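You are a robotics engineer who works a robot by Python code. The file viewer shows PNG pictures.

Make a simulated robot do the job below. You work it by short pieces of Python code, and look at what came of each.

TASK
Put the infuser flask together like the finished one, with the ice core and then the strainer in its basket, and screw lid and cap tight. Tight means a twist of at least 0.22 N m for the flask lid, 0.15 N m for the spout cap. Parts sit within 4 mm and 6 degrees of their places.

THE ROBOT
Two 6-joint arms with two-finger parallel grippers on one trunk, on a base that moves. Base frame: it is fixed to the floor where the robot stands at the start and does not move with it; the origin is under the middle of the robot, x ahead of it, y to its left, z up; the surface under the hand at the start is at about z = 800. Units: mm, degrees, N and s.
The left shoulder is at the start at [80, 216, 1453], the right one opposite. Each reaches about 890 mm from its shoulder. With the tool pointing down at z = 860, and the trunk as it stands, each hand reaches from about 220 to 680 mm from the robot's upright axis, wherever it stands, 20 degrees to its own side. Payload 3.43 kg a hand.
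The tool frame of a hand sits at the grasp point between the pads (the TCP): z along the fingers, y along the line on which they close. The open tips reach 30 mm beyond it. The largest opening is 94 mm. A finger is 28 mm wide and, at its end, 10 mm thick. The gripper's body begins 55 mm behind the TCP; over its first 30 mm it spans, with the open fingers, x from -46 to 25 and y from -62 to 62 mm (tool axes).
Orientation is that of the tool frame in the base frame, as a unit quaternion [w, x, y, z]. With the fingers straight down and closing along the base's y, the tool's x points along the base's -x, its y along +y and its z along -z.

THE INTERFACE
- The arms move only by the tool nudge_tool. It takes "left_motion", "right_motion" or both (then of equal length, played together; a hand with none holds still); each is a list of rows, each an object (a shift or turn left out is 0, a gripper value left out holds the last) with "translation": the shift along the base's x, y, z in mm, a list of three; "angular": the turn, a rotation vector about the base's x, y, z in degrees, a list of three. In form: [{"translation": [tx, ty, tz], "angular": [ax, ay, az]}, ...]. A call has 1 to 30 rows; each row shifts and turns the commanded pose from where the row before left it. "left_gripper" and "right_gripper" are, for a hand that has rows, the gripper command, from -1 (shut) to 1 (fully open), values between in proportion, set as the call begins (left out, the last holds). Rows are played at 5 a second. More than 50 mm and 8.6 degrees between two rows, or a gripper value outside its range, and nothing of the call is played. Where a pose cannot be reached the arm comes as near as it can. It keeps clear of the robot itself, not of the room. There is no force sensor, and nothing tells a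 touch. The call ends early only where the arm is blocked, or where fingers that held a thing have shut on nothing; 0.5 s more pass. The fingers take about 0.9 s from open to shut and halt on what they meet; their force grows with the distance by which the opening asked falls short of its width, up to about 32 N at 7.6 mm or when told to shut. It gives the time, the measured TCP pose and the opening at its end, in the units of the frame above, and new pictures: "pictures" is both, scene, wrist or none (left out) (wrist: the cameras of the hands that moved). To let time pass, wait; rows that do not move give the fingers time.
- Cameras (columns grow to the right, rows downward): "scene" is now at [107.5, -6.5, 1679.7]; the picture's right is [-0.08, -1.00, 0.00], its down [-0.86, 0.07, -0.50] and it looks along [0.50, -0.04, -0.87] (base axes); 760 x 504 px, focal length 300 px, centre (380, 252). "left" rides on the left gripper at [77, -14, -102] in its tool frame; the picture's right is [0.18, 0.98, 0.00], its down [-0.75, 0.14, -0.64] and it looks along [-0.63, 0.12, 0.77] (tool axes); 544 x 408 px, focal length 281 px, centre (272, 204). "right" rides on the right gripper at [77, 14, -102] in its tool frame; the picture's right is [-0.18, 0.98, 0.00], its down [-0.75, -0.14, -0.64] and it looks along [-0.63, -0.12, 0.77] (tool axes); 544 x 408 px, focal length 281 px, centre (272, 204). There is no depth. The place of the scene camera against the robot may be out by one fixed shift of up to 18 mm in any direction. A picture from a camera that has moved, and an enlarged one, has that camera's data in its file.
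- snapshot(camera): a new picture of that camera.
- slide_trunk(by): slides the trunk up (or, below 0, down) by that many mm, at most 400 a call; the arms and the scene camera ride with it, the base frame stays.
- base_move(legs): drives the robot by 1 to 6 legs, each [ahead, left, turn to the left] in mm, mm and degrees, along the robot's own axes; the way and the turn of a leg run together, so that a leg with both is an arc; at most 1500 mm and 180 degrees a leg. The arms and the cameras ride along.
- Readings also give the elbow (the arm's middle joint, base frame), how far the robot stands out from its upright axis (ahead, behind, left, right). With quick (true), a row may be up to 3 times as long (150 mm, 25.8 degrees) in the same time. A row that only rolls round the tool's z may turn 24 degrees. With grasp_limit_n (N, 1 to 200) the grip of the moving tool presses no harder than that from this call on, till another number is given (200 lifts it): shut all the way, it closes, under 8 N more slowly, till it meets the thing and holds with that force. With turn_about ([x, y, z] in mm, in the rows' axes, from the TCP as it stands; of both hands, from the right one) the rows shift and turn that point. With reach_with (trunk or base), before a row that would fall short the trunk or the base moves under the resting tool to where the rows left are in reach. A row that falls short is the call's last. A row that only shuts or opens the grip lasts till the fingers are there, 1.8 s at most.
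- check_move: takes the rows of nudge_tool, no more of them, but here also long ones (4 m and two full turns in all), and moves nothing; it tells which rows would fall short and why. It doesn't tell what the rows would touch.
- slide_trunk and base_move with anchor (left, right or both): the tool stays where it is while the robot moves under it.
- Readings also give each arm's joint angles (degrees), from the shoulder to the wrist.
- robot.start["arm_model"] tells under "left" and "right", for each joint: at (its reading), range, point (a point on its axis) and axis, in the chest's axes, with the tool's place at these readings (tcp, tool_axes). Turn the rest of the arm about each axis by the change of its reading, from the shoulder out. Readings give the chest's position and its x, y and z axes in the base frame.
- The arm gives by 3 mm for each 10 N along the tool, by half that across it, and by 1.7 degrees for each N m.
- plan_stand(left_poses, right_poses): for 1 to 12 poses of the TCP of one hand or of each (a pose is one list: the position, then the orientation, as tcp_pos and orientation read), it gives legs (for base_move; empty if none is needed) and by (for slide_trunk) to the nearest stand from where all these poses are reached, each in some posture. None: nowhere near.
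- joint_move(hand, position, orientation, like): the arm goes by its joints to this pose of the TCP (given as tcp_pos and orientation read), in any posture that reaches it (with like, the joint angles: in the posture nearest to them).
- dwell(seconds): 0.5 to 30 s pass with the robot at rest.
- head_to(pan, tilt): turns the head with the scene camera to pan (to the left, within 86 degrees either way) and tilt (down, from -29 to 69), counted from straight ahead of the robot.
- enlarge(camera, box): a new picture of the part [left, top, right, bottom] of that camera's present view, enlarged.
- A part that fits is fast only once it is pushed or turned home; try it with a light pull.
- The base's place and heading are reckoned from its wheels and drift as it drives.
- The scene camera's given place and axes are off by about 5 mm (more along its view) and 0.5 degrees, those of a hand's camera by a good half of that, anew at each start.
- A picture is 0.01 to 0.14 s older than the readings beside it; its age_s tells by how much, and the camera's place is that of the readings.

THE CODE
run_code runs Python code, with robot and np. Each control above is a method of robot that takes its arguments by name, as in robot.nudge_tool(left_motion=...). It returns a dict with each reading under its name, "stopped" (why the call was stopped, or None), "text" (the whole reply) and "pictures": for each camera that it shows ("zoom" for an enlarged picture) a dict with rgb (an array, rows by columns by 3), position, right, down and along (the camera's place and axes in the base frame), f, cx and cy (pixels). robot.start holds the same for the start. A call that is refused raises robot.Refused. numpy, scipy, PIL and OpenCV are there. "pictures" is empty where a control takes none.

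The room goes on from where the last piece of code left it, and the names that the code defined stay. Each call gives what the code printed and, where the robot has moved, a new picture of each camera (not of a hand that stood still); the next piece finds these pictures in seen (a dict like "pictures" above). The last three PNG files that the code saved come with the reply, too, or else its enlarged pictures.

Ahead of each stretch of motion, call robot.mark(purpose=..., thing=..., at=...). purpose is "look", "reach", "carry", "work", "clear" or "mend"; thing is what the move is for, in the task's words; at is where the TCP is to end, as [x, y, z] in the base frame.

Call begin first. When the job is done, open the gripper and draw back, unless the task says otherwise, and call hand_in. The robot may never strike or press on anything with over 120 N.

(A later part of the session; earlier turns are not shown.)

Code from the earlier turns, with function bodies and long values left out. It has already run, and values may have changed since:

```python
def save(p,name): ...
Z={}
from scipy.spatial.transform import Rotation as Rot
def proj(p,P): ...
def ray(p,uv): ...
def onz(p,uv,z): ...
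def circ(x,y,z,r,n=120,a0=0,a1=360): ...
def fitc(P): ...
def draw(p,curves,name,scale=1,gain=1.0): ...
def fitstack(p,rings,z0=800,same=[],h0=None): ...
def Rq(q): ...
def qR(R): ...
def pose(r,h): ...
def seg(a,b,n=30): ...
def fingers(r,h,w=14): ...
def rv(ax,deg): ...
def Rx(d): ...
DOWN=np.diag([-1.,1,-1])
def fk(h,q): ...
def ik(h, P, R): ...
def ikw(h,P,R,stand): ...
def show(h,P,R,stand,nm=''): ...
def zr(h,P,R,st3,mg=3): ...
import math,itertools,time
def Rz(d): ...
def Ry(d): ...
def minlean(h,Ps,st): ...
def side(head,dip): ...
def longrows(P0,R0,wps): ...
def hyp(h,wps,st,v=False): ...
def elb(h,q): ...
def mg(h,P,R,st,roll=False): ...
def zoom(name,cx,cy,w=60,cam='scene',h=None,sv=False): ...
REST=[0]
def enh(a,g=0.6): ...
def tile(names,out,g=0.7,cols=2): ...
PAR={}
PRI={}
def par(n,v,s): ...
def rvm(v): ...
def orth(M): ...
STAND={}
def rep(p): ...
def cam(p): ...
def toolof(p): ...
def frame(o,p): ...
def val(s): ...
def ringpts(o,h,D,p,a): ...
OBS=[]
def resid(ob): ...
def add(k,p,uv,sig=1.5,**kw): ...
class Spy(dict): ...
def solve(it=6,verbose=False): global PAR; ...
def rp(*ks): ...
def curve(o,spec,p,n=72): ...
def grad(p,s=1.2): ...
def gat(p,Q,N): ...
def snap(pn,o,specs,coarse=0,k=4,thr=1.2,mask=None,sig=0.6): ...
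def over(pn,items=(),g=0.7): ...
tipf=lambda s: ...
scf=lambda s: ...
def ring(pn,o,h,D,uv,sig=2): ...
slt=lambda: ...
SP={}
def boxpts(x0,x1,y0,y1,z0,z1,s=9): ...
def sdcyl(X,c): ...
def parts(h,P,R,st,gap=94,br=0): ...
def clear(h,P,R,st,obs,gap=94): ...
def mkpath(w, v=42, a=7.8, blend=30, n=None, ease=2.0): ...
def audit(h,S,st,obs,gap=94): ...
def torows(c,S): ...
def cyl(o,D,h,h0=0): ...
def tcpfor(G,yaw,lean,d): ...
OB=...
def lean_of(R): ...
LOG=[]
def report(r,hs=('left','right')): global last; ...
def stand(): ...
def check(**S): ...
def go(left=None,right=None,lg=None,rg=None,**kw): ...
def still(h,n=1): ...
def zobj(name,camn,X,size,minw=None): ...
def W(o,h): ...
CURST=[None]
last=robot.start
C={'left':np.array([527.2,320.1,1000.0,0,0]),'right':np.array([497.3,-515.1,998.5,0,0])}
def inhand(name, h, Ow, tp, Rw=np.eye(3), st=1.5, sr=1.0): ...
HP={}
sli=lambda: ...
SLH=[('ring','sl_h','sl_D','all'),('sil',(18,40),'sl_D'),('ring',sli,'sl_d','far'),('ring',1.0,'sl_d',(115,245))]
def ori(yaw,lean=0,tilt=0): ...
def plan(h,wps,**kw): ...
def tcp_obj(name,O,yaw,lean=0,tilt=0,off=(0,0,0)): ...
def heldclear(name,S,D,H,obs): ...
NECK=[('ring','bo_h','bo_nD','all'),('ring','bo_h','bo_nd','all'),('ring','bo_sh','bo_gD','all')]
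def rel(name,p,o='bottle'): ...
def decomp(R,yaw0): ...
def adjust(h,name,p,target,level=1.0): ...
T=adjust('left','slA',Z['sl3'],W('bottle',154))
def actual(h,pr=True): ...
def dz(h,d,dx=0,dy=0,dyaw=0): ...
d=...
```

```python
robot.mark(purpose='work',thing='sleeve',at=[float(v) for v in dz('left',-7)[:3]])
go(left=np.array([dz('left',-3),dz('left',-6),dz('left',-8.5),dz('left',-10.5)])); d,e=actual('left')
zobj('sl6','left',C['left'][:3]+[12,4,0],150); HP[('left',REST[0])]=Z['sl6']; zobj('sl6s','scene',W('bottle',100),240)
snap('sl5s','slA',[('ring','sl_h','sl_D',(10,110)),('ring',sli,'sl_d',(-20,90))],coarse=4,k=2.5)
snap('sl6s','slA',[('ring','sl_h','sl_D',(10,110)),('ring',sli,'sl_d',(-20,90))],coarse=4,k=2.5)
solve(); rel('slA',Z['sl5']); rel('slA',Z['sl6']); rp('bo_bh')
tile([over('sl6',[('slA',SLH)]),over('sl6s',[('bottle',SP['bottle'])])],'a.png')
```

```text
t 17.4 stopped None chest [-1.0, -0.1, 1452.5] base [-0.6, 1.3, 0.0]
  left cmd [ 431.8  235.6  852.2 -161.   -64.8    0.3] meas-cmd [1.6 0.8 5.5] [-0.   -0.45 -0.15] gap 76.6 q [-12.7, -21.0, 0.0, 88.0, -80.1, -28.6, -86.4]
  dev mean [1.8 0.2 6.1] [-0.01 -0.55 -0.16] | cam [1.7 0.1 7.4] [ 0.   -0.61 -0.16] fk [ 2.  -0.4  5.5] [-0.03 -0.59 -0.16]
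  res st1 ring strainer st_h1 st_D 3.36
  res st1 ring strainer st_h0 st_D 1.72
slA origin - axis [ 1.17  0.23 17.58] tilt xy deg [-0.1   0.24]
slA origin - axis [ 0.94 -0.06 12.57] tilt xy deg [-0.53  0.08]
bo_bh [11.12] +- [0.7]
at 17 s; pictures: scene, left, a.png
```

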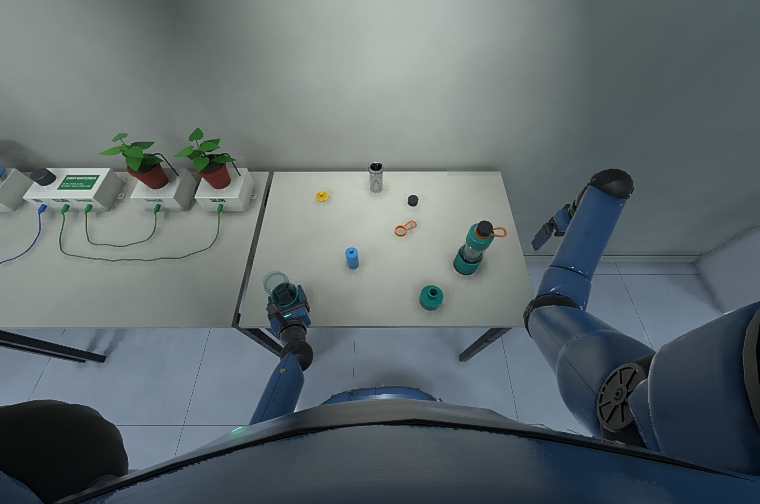

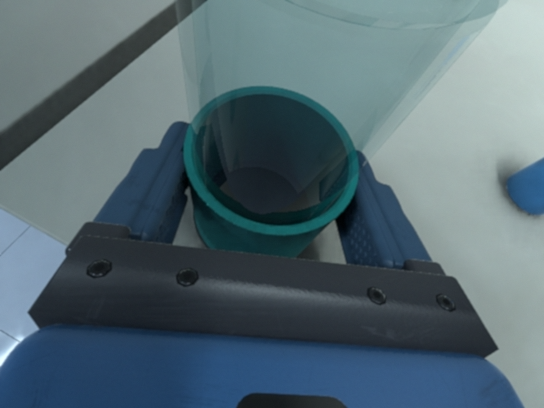

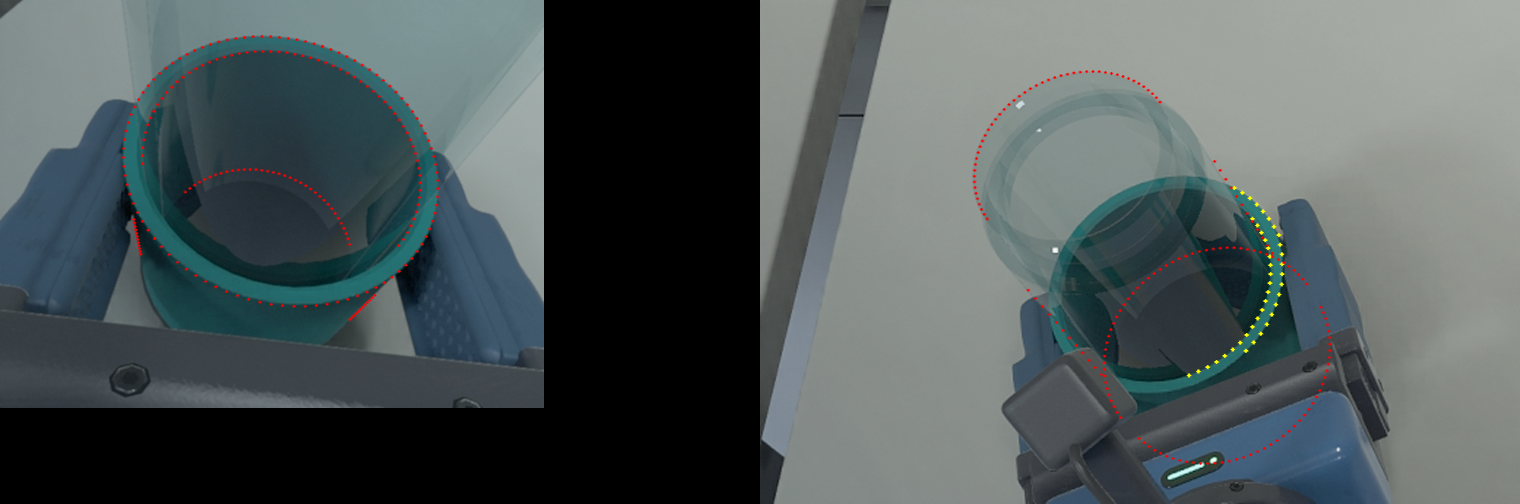

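```python
go(left=np.array([dz('left',3),dz('left',6),dz('left',8.5)])); d,e=actual('left')
zobj('sl7','left',C['left'][:3]+[12,4,0],150); HP[('left',REST[0])]=Z['sl7']; zobj('sl7s','scene',W('bottle',100),240)
rel('slA',Z['sl7'])
tile(['sl6_full','sl7_full',over('sl7',[('slA',SLH)]),over('sl7s',[('bottle',SP['bottle'])])],'a.png')
```

```text
t 18.2 stopped None chest [0.9, -0.7, 1453.2] base [-0.6, 1.3, 0.0]
  left cmd [ 431.8  235.6  860.7 -161.   -64.8    0.3] meas-cmd [0.7 1.1 0.4] [ 0.1   0.09 -0.03] gap 76.3 q [-12.5, -21.6, 0.0, 89.5, -77.5, -28.7, -89.5]
  dev mean [1.5 0.4 1.4] [ 0.08  0.03 -0.09] | cam [2.1 0.3 2.7] [ 0.04 -0.02 -0.06] fk [ 1.6 -0.3  1.1] [ 0.1   0.01 -0.19]
slA origin - axis [ 0.88  0.17 16.2 ] tilt xy deg [0.07 0.04]
at 18 s; pictures: scene, left, a.png
```

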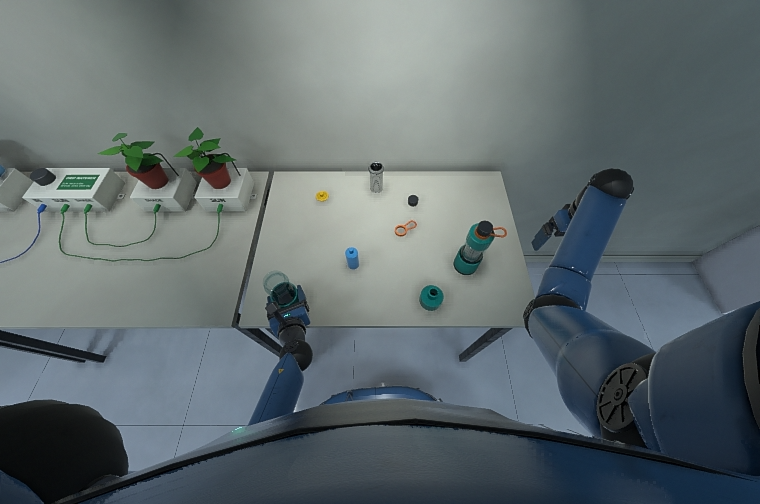

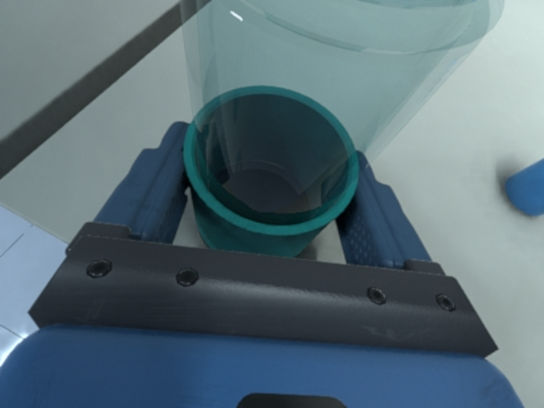

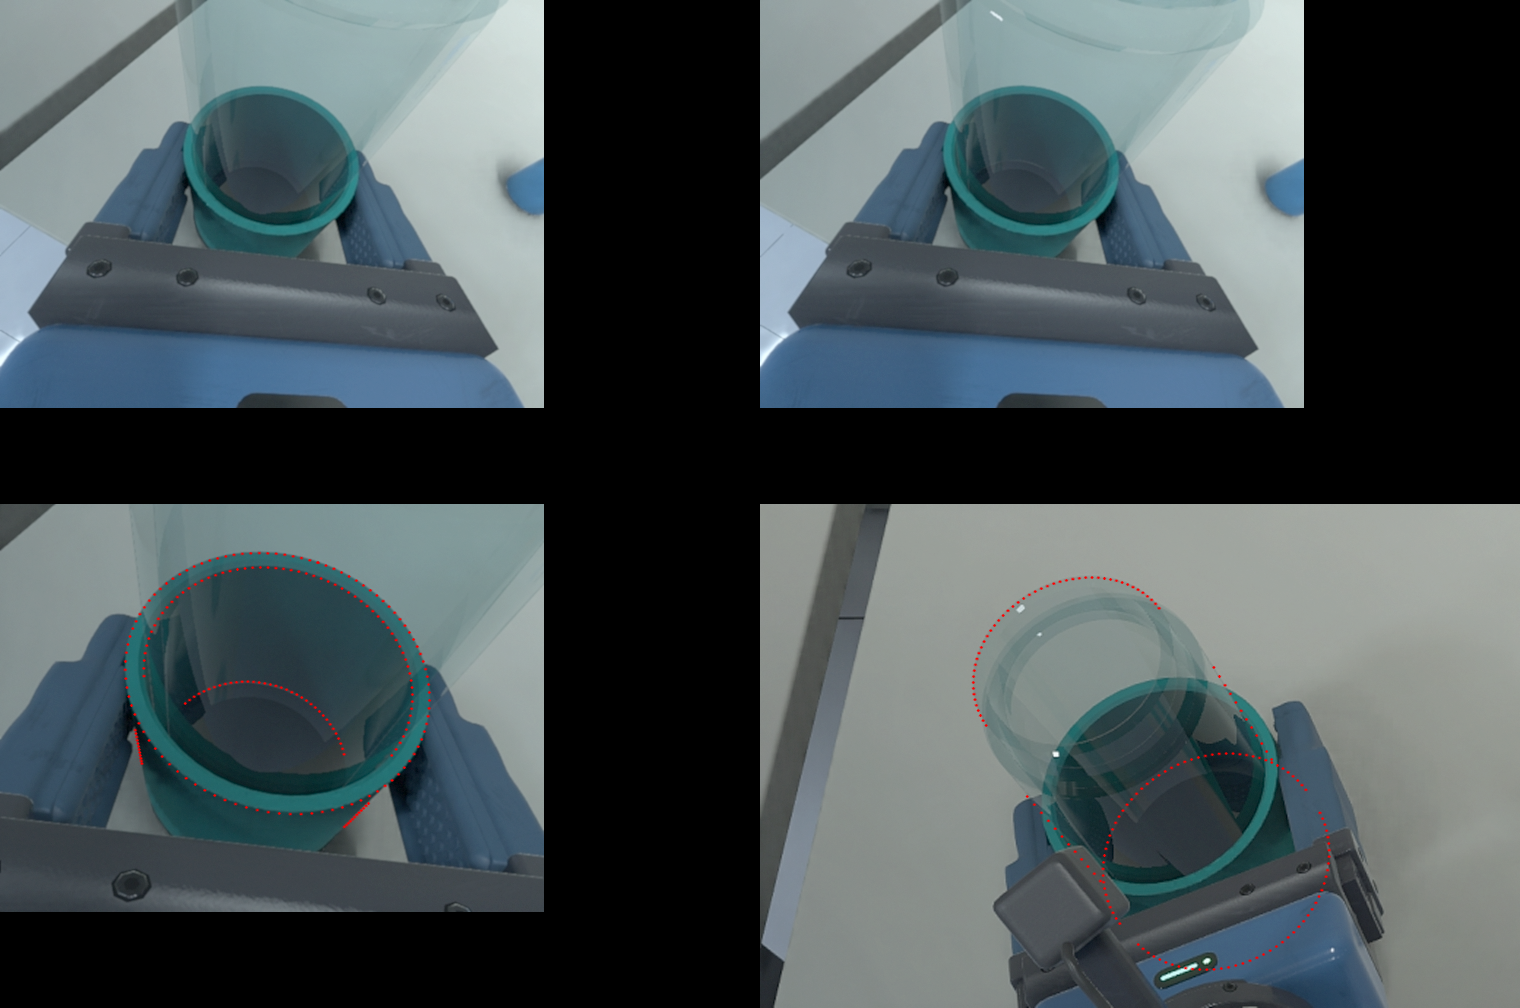

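```python
go(left=np.array([dz('left',-3.5),dz('left',-7),dz('left',-10.5)])); d,e=actual('left')
zobj('sl8','left',C['left'][:3]+[12,4,0],150); HP[('left',REST[0])]=Z['sl8']; zobj('sl8s','scene',W('bottle',100),240)
snap('sl8s','slA',[('ring','sl_h','sl_D',(10,110)),('ring',sli,'sl_d',(-20,90))],coarse=4,k=2.5); solve()
rel('slA',Z['sl8'])
tile(['sl6_full','sl8_full'],'a.png')
```

```text
t 19.1 stopped None chest [-2.7, -0.8, 1453.6] base [-0.7, 1.4, 0.0]
  left cmd [ 431.8  235.6  850.2 -161.   -64.8    0.3] meas-cmd [1.3 0.1 7. ] [ 0.09 -0.59  0.16] gap 76.3 q [-12.5, -20.9, 0.0, 87.7, -80.6, -28.6, -85.9]
  dev mean [1.1 0.5 8.1] [ 0.09 -0.64  0.1 ] | cam [1.  0.9 9.4] [ 0.14 -0.64  0.07] fk [0.8 0.3 8. ] [ 0.03 -0.69  0.06]
  res st1 ring strainer st_h1 st_D 3.37
  res st1 ring strainer st_h0 st_D 1.73
slA origin - axis [ 0.43  0.84 12.58] tilt xy deg [-0.56 -0.06]
at 19 s; pictures: scene, left, a.png
```

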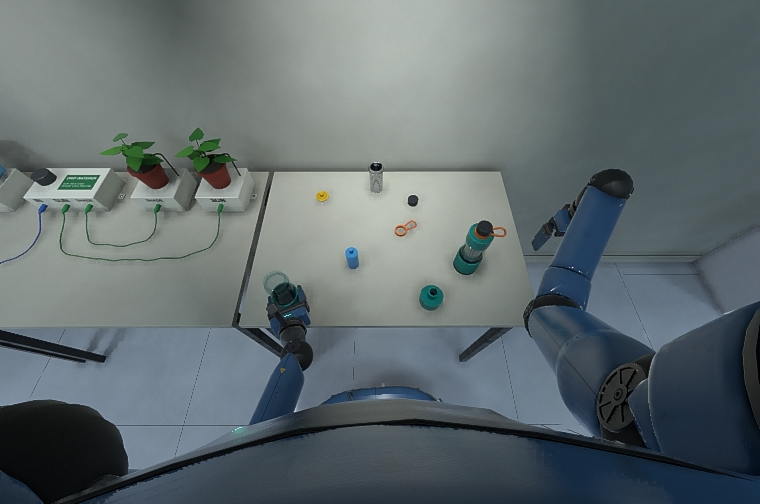

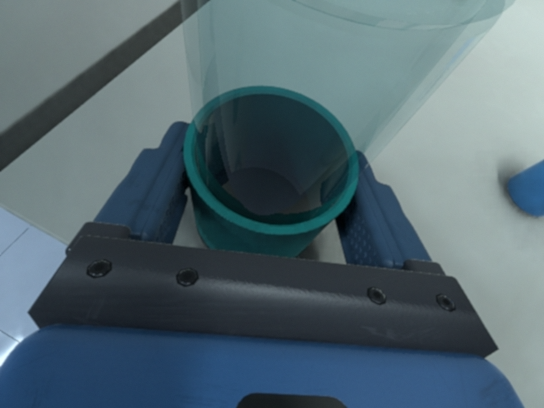

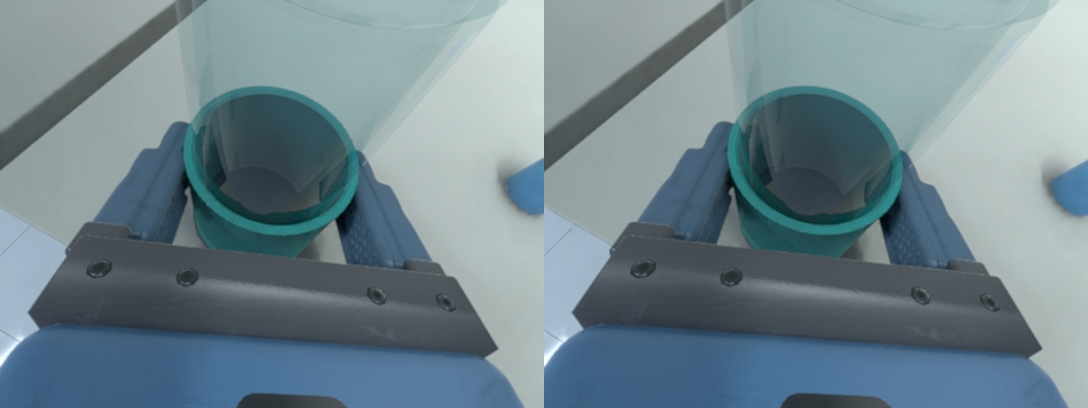

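```python
OB['bottle']=cyl('bottle',67,170); OB['bbase']=cyl('bottle',76,73)
robot.mark(purpose='clear',thing='sleeve',at=[525,262,1020])
go(left=np.array([dz('left',4),dz('left',6.5),dz('left',7)]),lg=94)
S=plan('left',[(420,231.5,1012,-161,-62),(525,262,1022,-138,-18)],blend=45); audit('left',S,stand(),OB); check(left=S)
if last['left_finger_gap']>88:
    go(left=S); actual('left')
    zobj('b9s','scene',W('bottle',85),240); zobj('b9','left',W('bottle',110),220)
    tile([over('b9s',[('bottle',SP['bottle'])]),over('b9',[('bottle',SP['bottle'])])],'a.png')
```

```text
t 20.0 stopped None chest [1.2, 0.2, 1451.8] base [-0.6, 1.2, 0.0]
  left cmd [ 431.8  235.6  857.2 -161.   -64.8    0.3] meas-cmd [ 1.1 -1.5  0.4] [ 0.15 -0.17 -0.03] gap 94.1 q [-13.0, -21.3, 0.0, 88.5, -79.1, -29.2, -87.4]
left rows 12 joint margin 11.2 at 12 {'bottle': (13, 'fing', 1), 'bbase': (9, 'fing', 2), 'table': (44, 'fing', 1)} q end [   1.   10.    0.  108.  -12. -104. -143.]
every row is in reach
t 22.7 stopped None chest [1.6, 0.5, 1451.9] base [-0.6, 1.3, 0.0]
  left cmd [ 525.  262. 1022. -138.  -18.    0.] meas-cmd [ 2.4 -0.8 -0.2] [0.06 0.15 0.03] gap 94.1 q [0.5, 10.4, 0.0, 107.3, -12.3, -103.8, -142.8]
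  dev mean [ 2.7 -0.   0.7] [0.08 0.08 0.11] | cam [2.4 0.1 2.1] [0.08 0.02 0.15] fk [3.2 0.6 0.2] [0.09 0.07 0.13]
at 23 s; pictures: scene, left, a.png
```

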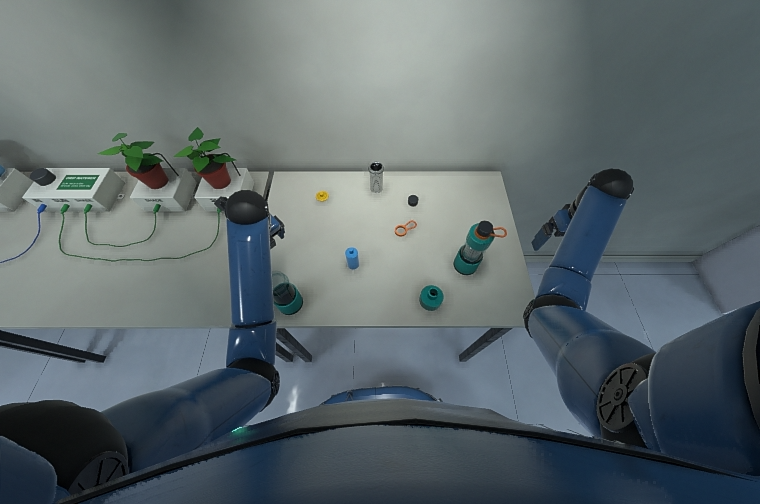

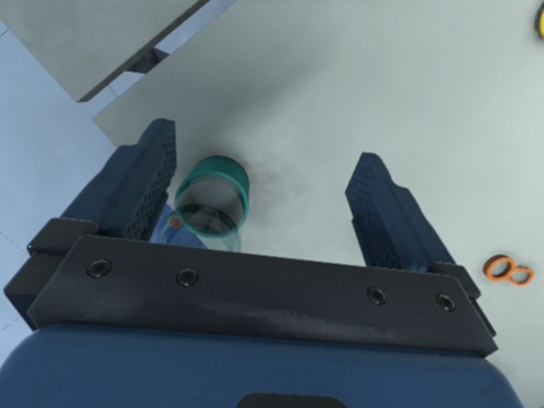

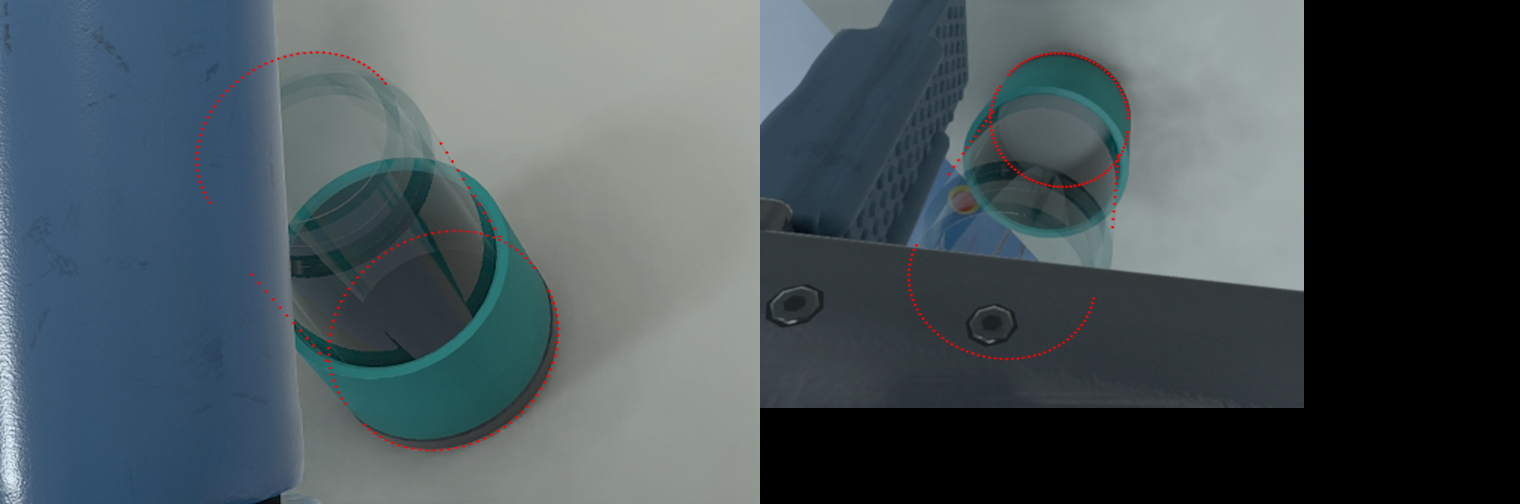

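```python
def probe(x,y,z):
    w=np.array([[400,-300,850,0,0,0],[330,y,z+60,60,0,0],[310,y,z,90,0,0],[x,y,z,90,0,0]],float)
    print(x,y,z,robot.check_move(right_motion=torows(C['right'],w))['text'][:170])
for y in (0,-100):
  for z in (690,):
    for x in (220,180,150,120,90,60): probe(x,y,z)
zt=val('zt')
c=cam(Z['b9s_full']); print(onz(c,[(244,326.5),(380,326),(520,326)],zt).round(0))
c=cam(Z['b9_full']); print(onz(c,[(92,118),(120,149),(235,2)],zt).round(0))
SLB=[('ring','bo_0','bo_D',(-60,60)),('ring','sl_b','sl_D',(-60,60)),('ring',lambda:val('sl_b')+val('sl_h'),'sl_D',(-75,75)),('sil',(20,65),'sl_D')]
par('sl_b',12,2); par('bottle2',PAR['bottle'],3)
snap('b9s','bottle2',SLB+[('ring','bo_h','bo_nD',(100,150))],coarse=3,k=3,thr=.7);  snap('b9','bottle2',SLB[2:],coarse=4,k=3); solve(); rp('sl_b','bottle2','bo_bh')
```

```text
220 0 690 every row is in reach
180 0 690 right hand would fall short: row 4 (row 4: the arm would meet the robot's body; short by 13.0 mm and 0.0 degrees; no clear posture reaches the last pose from here; it doe
150 0 690 right hand would fall short: row 4 (row 4: the arm would meet the robot's body; short by 42.0 mm and 0.0 degrees; no clear posture reaches the last pose from here; it doe
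120 0 690 right hand would fall short: row 4 (row 4: the arm would meet the robot's body; short by 72.0 mm and 0.0 degrees; no clear posture reaches the last pose from here; it doe
90 0 690 right hand would fall short: row 4 (row 4: the arm would meet the robot's body; short by 102.0 mm and 0.0 degrees; no clear posture reaches the last pose from here; it do
60 0 690 right hand would fall short: row 4 (row 4: the arm would meet the robot's body; short by 132.0 mm and 0.0 degrees; no clear posture reaches the last pose from here; it do
220 -100 690 every row is in reach
180 -100 690 every row is in reach
150 -100 690 right hand would fall short: row 4 (row 4: the arm would meet the robot's body; short by 6.0 mm and 0.0 degrees; no clear posture reaches the last pose from here; it does
120 -100 690 right hand would fall short: row 4 (row 4: the arm would meet the robot's body; short by 35.0 mm and 0.0 degrees; no clear posture reaches the last pose from here; it doe
90 -100 690 right hand would fall short: row 4 (row 4: the arm would meet the robot's body; short by 66.0 mm and 0.0 degrees; no clear posture reaches the last pose from here; it doe
60 -100 690 right hand would fall short: row 4 (row 4: the arm would meet the robot's body; short by 96.0 mm and 0.0 degrees; no clear posture reaches the last pose from here; it doe
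[[ 383.  372.  802.]
 [ 355.  -27.  802.]
 [ 325. -439.  802.]]
[[388. 388. 802.]
 [385. 346. 802.]
 [588. 374. 802.]]
  res st1 ring strainer st_h1 st_D 3.37
  res st1 ring strainer st_h0 st_D 1.71
sl_b [12.59] +- [0.6]
bottle2 [445.64 239.78] +- [0.56 0.54]
bo_bh [10.97] +- [0.66]
at 23 s; pictures: scene
```

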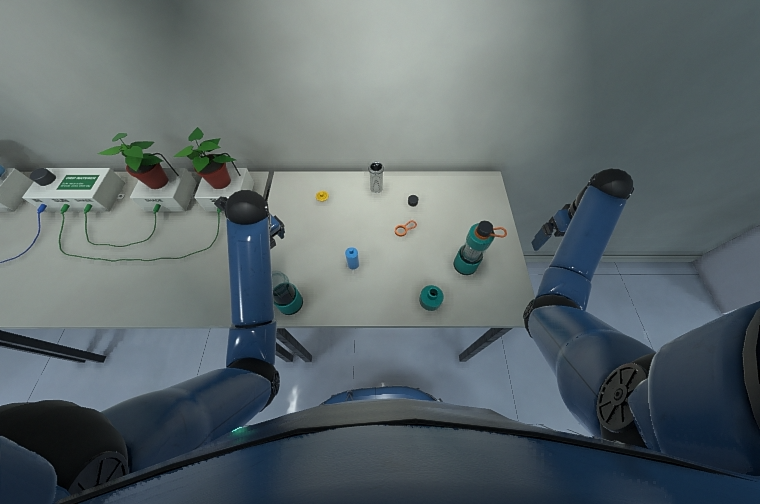

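```python
c=cam(Z['b9s_full']); print('leg',onz(c,[(459.5,362),(466,362),(311.5,362)],0).round(0).tolist())
B=tuple(PAR['bottle2'])
for s3 in [(175,-120,25),(180,-115,22),(185,-115,26),(170,-115,28)]:
    print(s3,'basket',round(mg('right',(884,-53,935),ori(0),s3+(1452,))),'b1112',round(mg('right',B+(1113,),ori(0),s3+(1509,)),1),'core',round(mg('right',(564,45,920),ori(0),s3+(1509,))),'strL',round(mg('left',B+(1035,),ori(0),s3+(1509,)),1))
    for cz in (1495,1509):
        st=s3+(cz,); print('    ',cz,'cap',round(mg('right',(807,-183,836),ori(0),st)),'lid',round(mg('right',(424,-188,842),ori(0),st)),'hold',[(hh,round(mg('left',np.array(B+(900,))-14*side(hh,6)[:,2],side(hh,6),st,True))) for hh in (-50,-40,-30,-20,-10,0)])
```

```text
leg [[360.0, -454.0, 0.0], [357.0, -488.0, 0.0], [417.0, 332.0, 0.0]]
(175, -120, 25) basket 15 b1112 1.3 core -6 strL 1.1
     1495 cap 21 lid 33 hold [(-50, 11), (-40, 16), (-30, 20), (-20, 7), (-10, -4), (0, -11)]
     1509 cap 14 lid 34 hold [(-50, 10), (-40, 17), (-30, 23), (-20, 11), (-10, 0), (0, -8)]
(180, -115, 22) basket 11 b1112 1.8 core -9 strL 1.1
     1495 cap 19 lid 34 hold [(-50, 9), (-40, 14), (-30, 16), (-20, 2), (-10, -10), (0, -19)]
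     1509 cap 11 lid 34 hold [(-50, 10), (-40, 15), (-30, 21), (-20, 7), (-10, -6), (0, -15)]
(185, -115, 26) basket 23 b1112 0.1 core -2 strL 1.1
     1495 cap 27 lid 31 hold [(-50, 10), (-40, 15), (-30, 17), (-20, 5), (-10, -6), (0, -13)]
     1509 cap 21 lid 32 hold [(-50, 12), (-40, 16), (-30, 22), (-20, 9), (-10, -2), (0, -10)]
(170, -115, 28) basket 20 b1112 -0.3 core -1 strL 1.2
     1495 cap 24 lid 31 hold [(-50, 13), (-40, 18), (-30, 20), (-20, 9), (-10, 0), (0, -4)]
     1509 cap 17 lid 32 hold [(-50, 7), (-40, 19), (-30, 24), (-20, 13), (-10, 3), (0, -2)]
at 23 s; pictures: none, as the robot has not moved
```

```python
def hyp(h,wps,st):
    cur=stand(); w=[]
    for s in wps:
        s=np.array((list(s)+[0,0])[:6],float); P=Rz(cur[2]-st[2])@(s[:3]-[st[0],st[1],st[3]])+[cur[0],cur[1],cur[3]]; w.append(np.r_[P,s[3]+cur[2]-st[2],s[4:]])
    print(st,h,robot.check_move(**{h+'_motion':torows(C[h],np.array(w))})['text'][:200])
for z in (1105,1112,1118,1125,1135):
    P=(80+550*math.cos(.5),-216-550*math.sin(.5),z); print(z,round(mg('right',P,ori(0),(0,0,0,1509)),1),end=' '); hyp('right',[P+(0,)],(0,0,0,1509))
for s3 in [(180,-130,24),(185,-125,25)]:
    hyp('right',[(800,-150,1000,20),(884,-53,935,20)],s3+(1452,))
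    hyp('right',[(700,-100,1050,20),(564,45,1000,40),(564,45,918,40),(564,45,1040,40)],s3+(1509,))
    hyp('right',[(700,-100,1050,20),(424,-188,900,90),(424,-188,842,90),(430,-60,960,90),(440,100,1040,90)],s3+(1509,))
    hyp('right',[(700,-100,1050,20),(807,-183,835,90),(683,-124,833,0)],s3+(1509,))
    print(round(mg('right',B+(1113,),ori(0),s3+(1509,)),1), ikw('right',(564,45,918),ori(40),s3+(1509,))[0])
```

```text
1105 4.8 (0, 0, 0, 1509) right every row is in reach
1112 3.7 (0, 0, 0, 1509) right every row is in reach
1118 2.8 (0, 0, 0, 1509) right every row is in reach
1125 1.8 (0, 0, 0, 1509) right every row is in reach
1135 0.3 (0, 0, 0, 1509) right every row is in reach
(180, -130, 24, 1452) right every row is in reach
(180, -130, 24, 1509) right every row is in reach
(180, -130, 24, 1509) right every row is in reach
(180, -130, 24, 1509) right every row is in reach
2.8 (np.float64(24.256868121756), array([-32.65011681,   8.23046811,   0.        ,  82.51266377,  -0.        , -90.74313188,  16.65011681]))
(185, -125, 25, 1452) right every row is in reach
(185, -125, 25, 1509) right every row is in reach
(185, -125, 25, 1509) right every row is in reach
(185, -125, 25, 1509) right every row is in reach
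1.7 (np.float64(23.788444360878373), array([-31.97655402,   6.43680495,   0.        ,  84.77475069,  -0.        , -91.21155564,  16.97655402]))
at 23 s; pictures: scene
```

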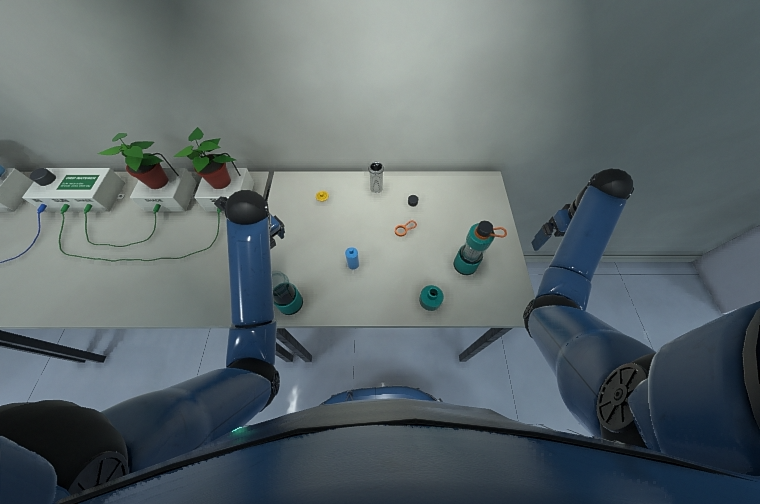

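```python
def heading(r): a=np.array(r['chest axes'][0]); return np.degrees(np.arctan2(a[1],a[0]))
def drive(x,y,hd,name):
    x0,y0,h0=last['robot x, y, heading']; hh0=heading(last); th=hd-h0
    v=Rz(-h0-th/2)@np.array([x-x0,y-y0,0])/np.sinc(np.radians(th/2)/np.pi); print('leg',v,th)
    r=robot.base_move(legs=[[float(v[0]),float(v[1]),float(th)]])
    x1,y1,h1=r['robot x, y, heading']; th=heading(r)-hh0
    for h in C: C[h][:3]=Rz(th)@(C[h][:3]-[x0,y0,0])+[x1,y1,0]; C[h][3]+=th
    report(r); par(name,np.zeros(3),[8,8,1]); STAND[name]=np.array([x1,y1,0.]); CURST[0]=name
def tocmd(X):
    s=CURST[0]
    if not s: return np.array(X,float)
    e=PAR[s]; o=STAND[s]; return Rz(-e[2])@(np.array(X,float)-o-[e[0],e[1],0])+o
robot.mark(purpose='reach',thing='strainer',at=[856,152,842])
drive(203,-50,-12,'sA'); actual('left'); actual('right')
zobj('A_b','scene',W('bottle2',85),240); zobj('A_l','scene',W('loop',5),160); zobj('A_c','scene',W('core',50),160); zobj('A_d','scene',W('lid',30),160)
SP['lid']=[('ring','li_h','li_D','all'),('ring','li_sh','li_sD','all'),('ring','li_sh','li_sd','all')]
tile([over('A_b',[('bottle2',SLB)]),over('A_l',[('loop',SP['loop'])]),over('A_c',[('core',SP['core'])]),over('A_d',[('lid',SP['lid'])])],'a.png')
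```

```text
leg [208.22733749 -29.79139814   0.        ] -12.0
t 25.4 stopped None chest [202.1, -50.9, 1452.2] base [197.6, -52.7, -12.0]
  left cmd [ 765.9   93.  1022.  -150.   -18.     0. ] meas-cmd [5.1 3.1 0.9] [ 0.2  -0.19  0.2 ] gap 94.1 q [0.5, 10.4, 0.0, 107.3, -12.4, -103.7, -142.8]
  right cmd [ 577.2 -661.4  998.5  -12.     0.     0. ] meas-cmd [3.1 3.9 1.3] [ 0.01  0.11 -0.05] gap 94.3 q [35.7, 27.3, 0.0, 79.4, 0.0, -106.7, -35.7]
  dev mean [5.6 3.7 1.3] [ 0.17 -0.13  0.17] | cam [4.9 4.9 1.7] [ 0.15 -0.07  0.15] fk [6.7 3.  1.3] [ 0.15 -0.14  0.16]
  dev mean [3.3 2.9 0.9] [-0.02 -0.01 -0.02] | cam [2.5 2.2 0.9] [-0.03 -0.08  0.  ] fk [4.3 2.6 0.5] [-0.04 -0.08 -0.01]
at 25 s; pictures: scene, right, left, a.png
```

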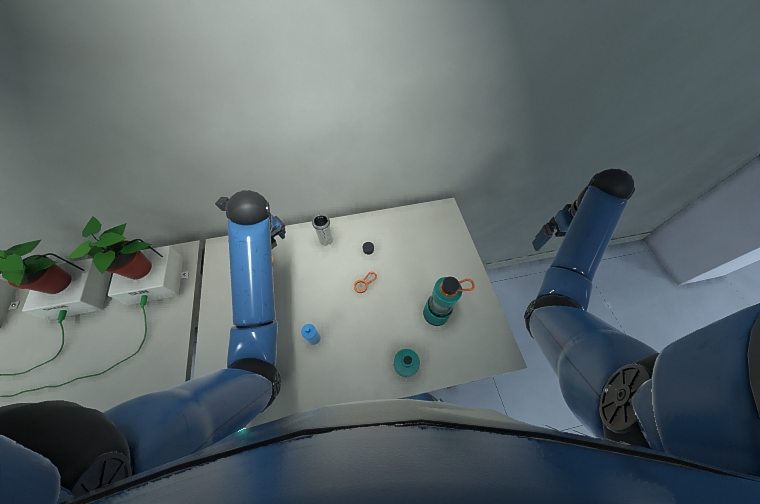

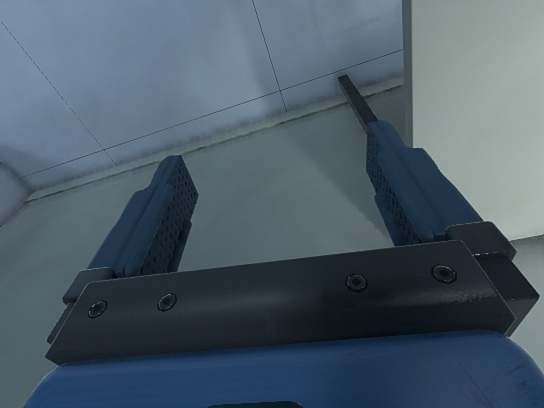

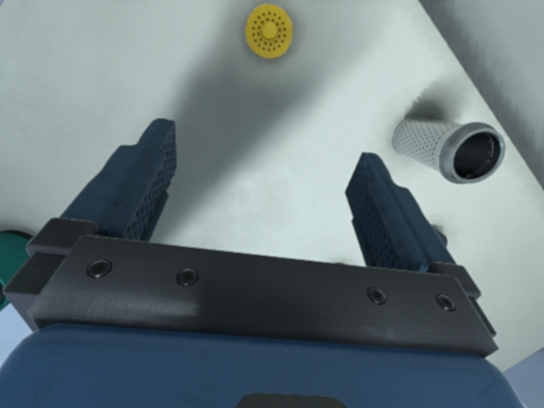

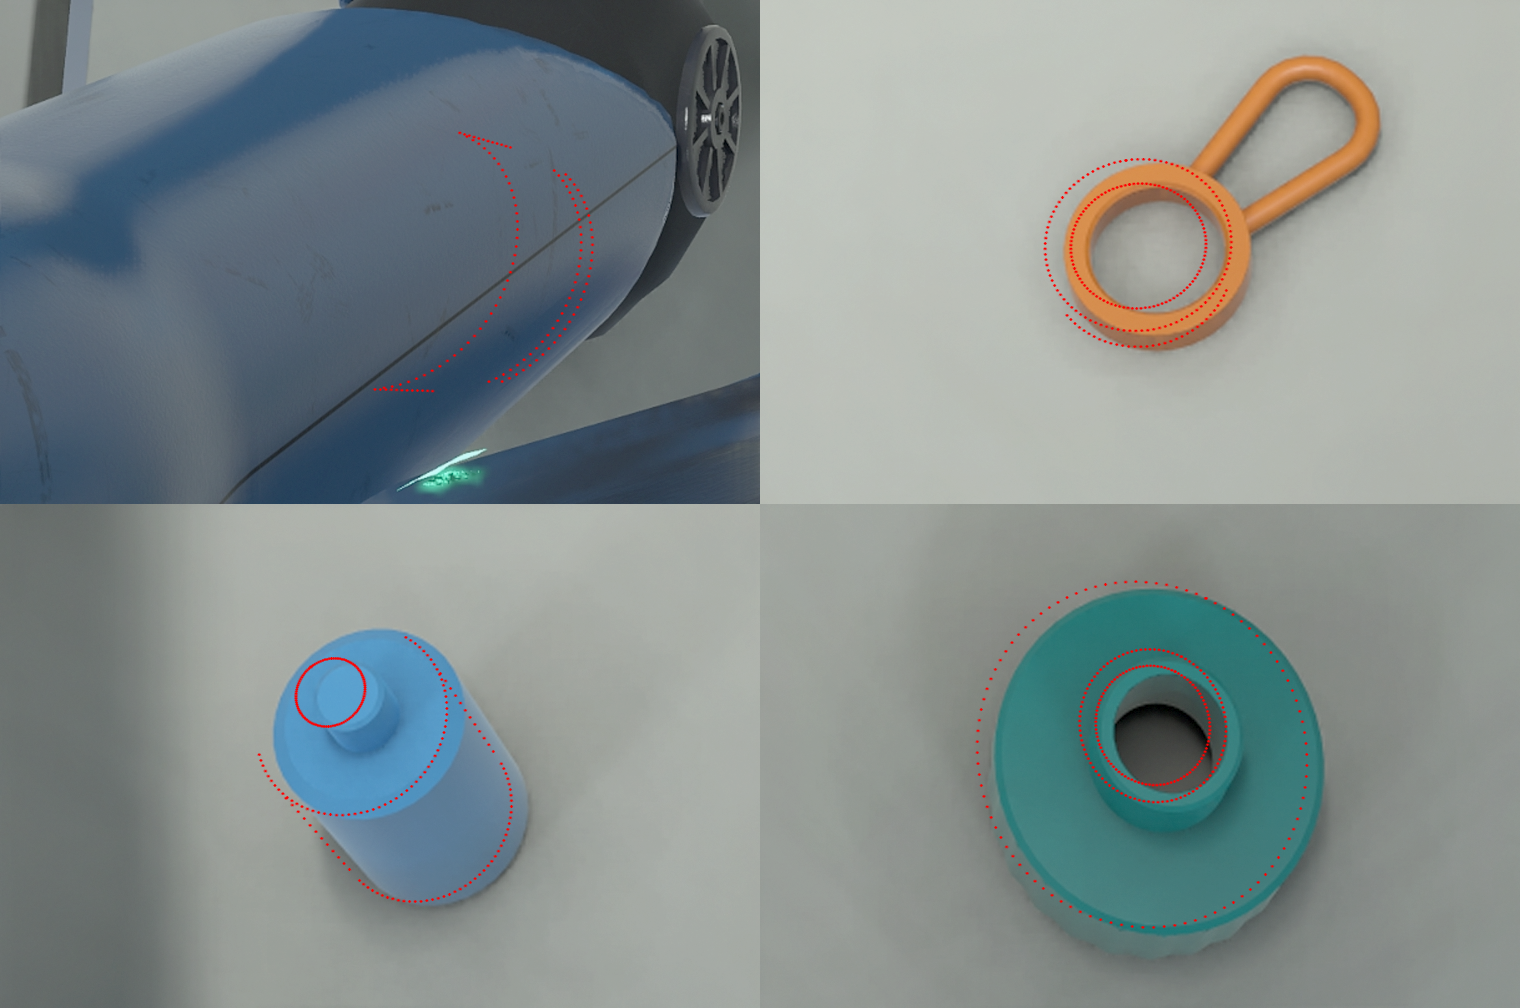

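```python
def rebase(h):
    d,e=actual(h,False); C[h][:3]+=d; C[h][3:]=decomp(rvm(e)@ori(*C[h][3:]),C[h][3])
C['left'][:3]+=[5.6,3.7,1.0]; C['right'][:3]+=[3.3,2.9,.5]
print(snap('A_l','loop',SP['loop'][1:],coarse=26,k=3),snap('A_c','core',[('ring','co_h','co_D',(-90,90)),('sil',(8,70),'co_D')],coarse=26,k=3),snap('A_d','lid',[('ring','li_h','li_D','all'),('ring',lambda:val('li_sh')-.5,'li_sd','all')],coarse=26,k=3))
zobj('A_st','left',W('strainer',10),80,minw=60); zobj('A_ba','left',W('basket',85),140); zobj('A_bas','scene',W('basket',55),170); zobj('A_cap','scene',W('cap',10),120); zobj('A_fin','scene',W('fin',115),260)
solve(); rp('sA')
print(snap('A_st','strainer',[('ring','st_h1','st_D','all')],coarse=14,k=3))
solve(); rp('sA','strainer','c_scene','zt')
SP['cap']=[('ring',0,'ca_D','near'),('ring','ca_h','ca_D','all')]
tile([over('A_st',[('strainer',SP['strainer'])]),over('A_ba',[('basket',SP['basket'])]),over('A_bas',[('basket',SP['basket'])]),over('A_cap',[('cap',SP['cap'])])],'a.png')
tile([over('A_fin',[('fin',SP['fin'])]),'A_ba'],'b.png')
```

```text
[18.  4.] [18.  4.] [18.  8.]
  res st1 ring strainer st_h1 st_D 3.33
  res st1 ring strainer st_h0 st_D 1.68
sA [2.22 2.22 0.17] +- [1.   1.03 0.08]
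[-14. -14.]
  res st1 ring strainer st_h1 st_D 3.15
  res st1 ring strainer st_p0 st_pD 1.52
  res st1 ring strainer st_h0 st_D 1.74
sA [2.3  0.92 0.09] +- [0.84 0.87 0.07]
strainer [855.96 152.4 ] +- [0.88 0.52]
c_scene [ 1.09  0.32  0.11 -0.3  -0.19 -0.52 -0.  ] +- [0.93 0.93 1.47 0.05 0.05 0.06 0.02]
zt [801.82] +- [0.79]
at 25 s; pictures: a.png, b.png
```

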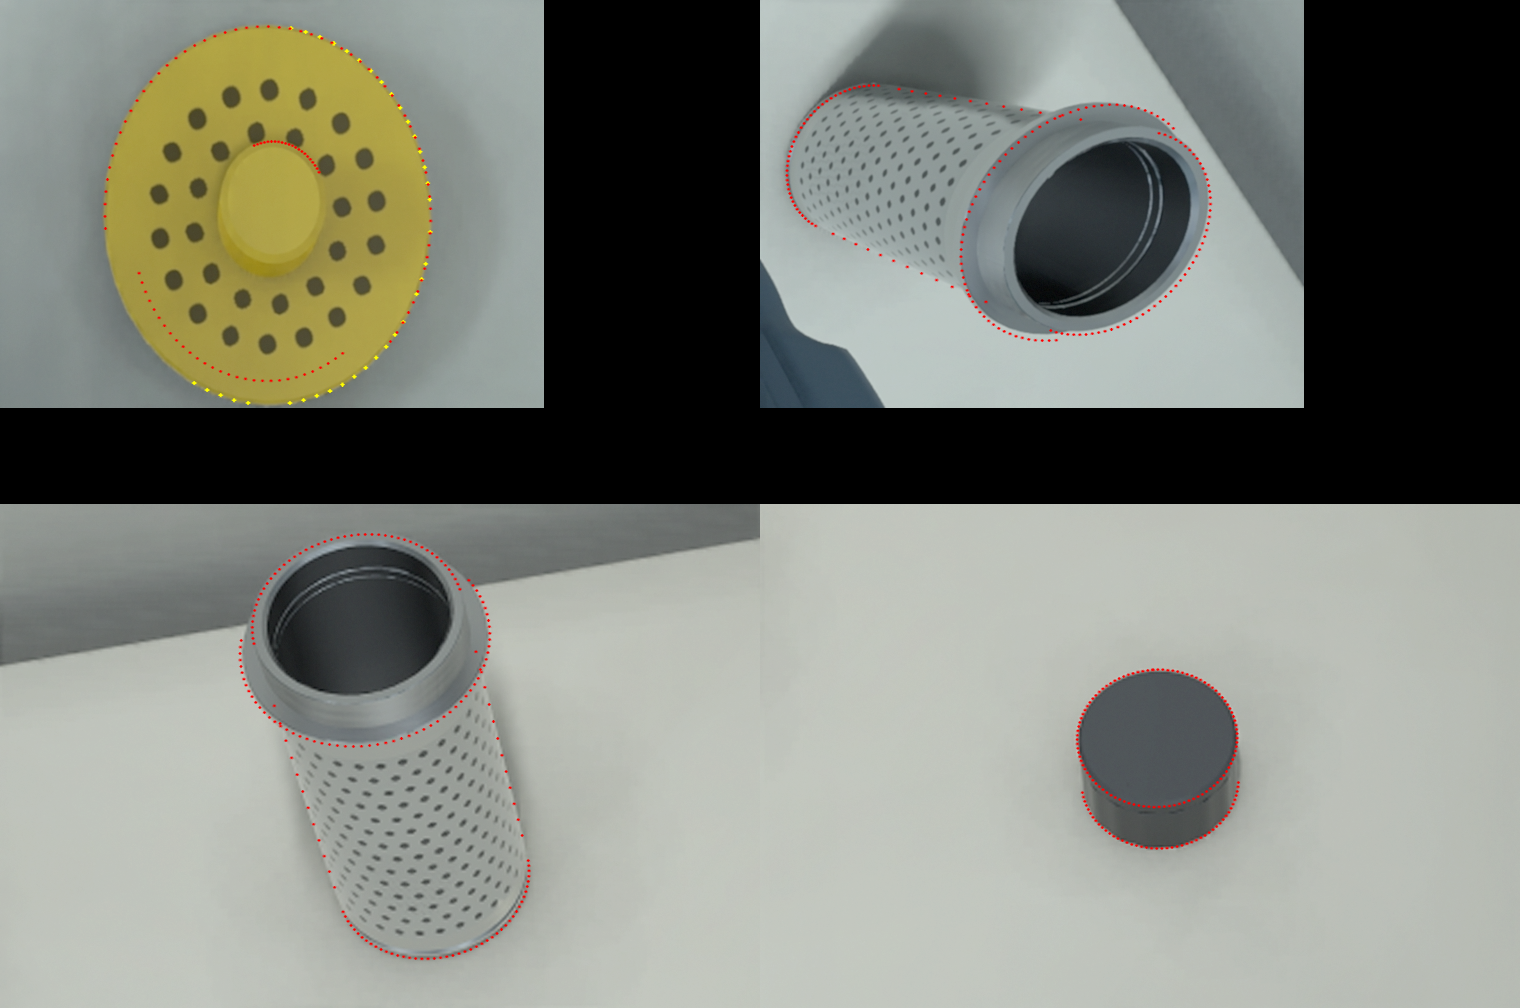

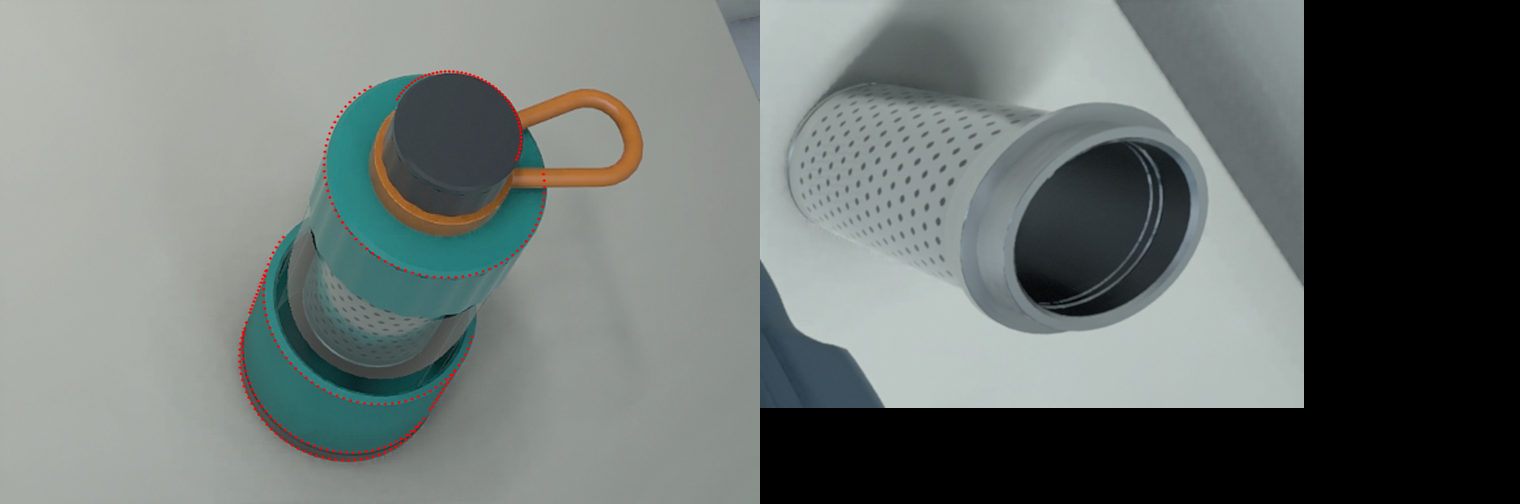

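```python
OBS[:]=[ob for ob in OBS if not(ob.get('pn')=='st1' and ob.get('h')=='st_h1')]
print(snap('A_st','strainer',[('ring','st_h1','st_D','all')],coarse=8,k=4))
par('ba_f0',101,2); par('ba_h1',111,2)
SP['basket']=[('ring','ba_0','ba_bD',(-60,60)),('sil',(15,75),'ba_bD'),('ring','ba_f0','ba_fD',(-100,100)),('ring','ba_h1','ba_D',(125,235)),('ring','ba_h','ba_d','all')]
for n in ('A_ba','A_bas','basket'): print(snap(n,'basket',SP['basket'],coarse=5,k=5))
solve()
for n in ('A_ba','A_bas','basket'): snap(n,'basket',SP['basket'],k=3)
solve(); rp('sA','strainer','basket','ba_0','ba_bD','ba_f0','ba_fD','ba_h1','ba_D','ba_h','ba_d','zt','st_h','st_kh1','st_D')
tile([over('A_st'),over('A_ba'),over('A_bas'),over('basket')],'b.png')
OB['core']=cyl('core',40,100); OB['strainer']=cyl('strainer',15,24)
G=tocmd(W('strainer',val('st_h')+1.2+29)); print(G)
S=plan('left',[(G[0]-15,G[1]-5,940,-20,0),(G[0],G[1],G[2]+28,25,0)],a=8.3,blend=60); audit('left',S,stand(),OB); check(left=S)
```

```text
[-1. -1.]
[-4. -4.]
[2. 1.]
[-1.  1.]
  res st1 ring strainer st_h0 st_D 1.82
  res A_ba ring basket ba_0 ba_bD 2.17
  res A_ba ring basket ba_h1 ba_D 4.6
  res A_bas ring basket ba_0 ba_bD 2.79
  res basket ring basket ba_0 ba_bD 2.12
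  res basket sil basket None ba_bD 1.98
  res st1 ring strainer st_h0 st_D 1.8
  res A_ba ring basket ba_0 ba_bD 1.6
  res A_bas ring basket ba_0 ba_bD 1.86
  res basket ring basket ba_0 ba_bD 1.74
  res basket ring basket ba_h ba_d 1.97
sA [3.25 0.3  0.13] +- [0.71 0.76 0.06]
strainer [856.61 152.58] +- [0.82 0.51]
basket [886.49 -52.5 ] +- [0.88 0.63]
ba_0 [0.03] +- [0.49]
ba_bD [48.39] +- [0.15]
ba_f0 [99.69] +- [0.45]
ba_fD [56.75] +- [0.15]
ba_h1 [109.66] +- [0.55]
ba_D [45.71] +- [0.56]
ba_h [110.21] +- [0.44]
ba_d [41.96] +- [0.14]
zt [801.79] +- [0.76]
st_h [10.31] +- [0.45]
st_kh1 [22.5] +- [0.42]
st_D [48.33] +- [0.13]
[853.79909593 150.84124072 842.3075113 ]
left rows 24 joint margin 6.8 at 7 {'strainer': (42, 'fing', 24), 'table': (39, 'fing', 24)} q end [ 13.  32.   0.  49.   0. -81.  24.]
every row is in reach
at 25 s; pictures: scene, b.png
```

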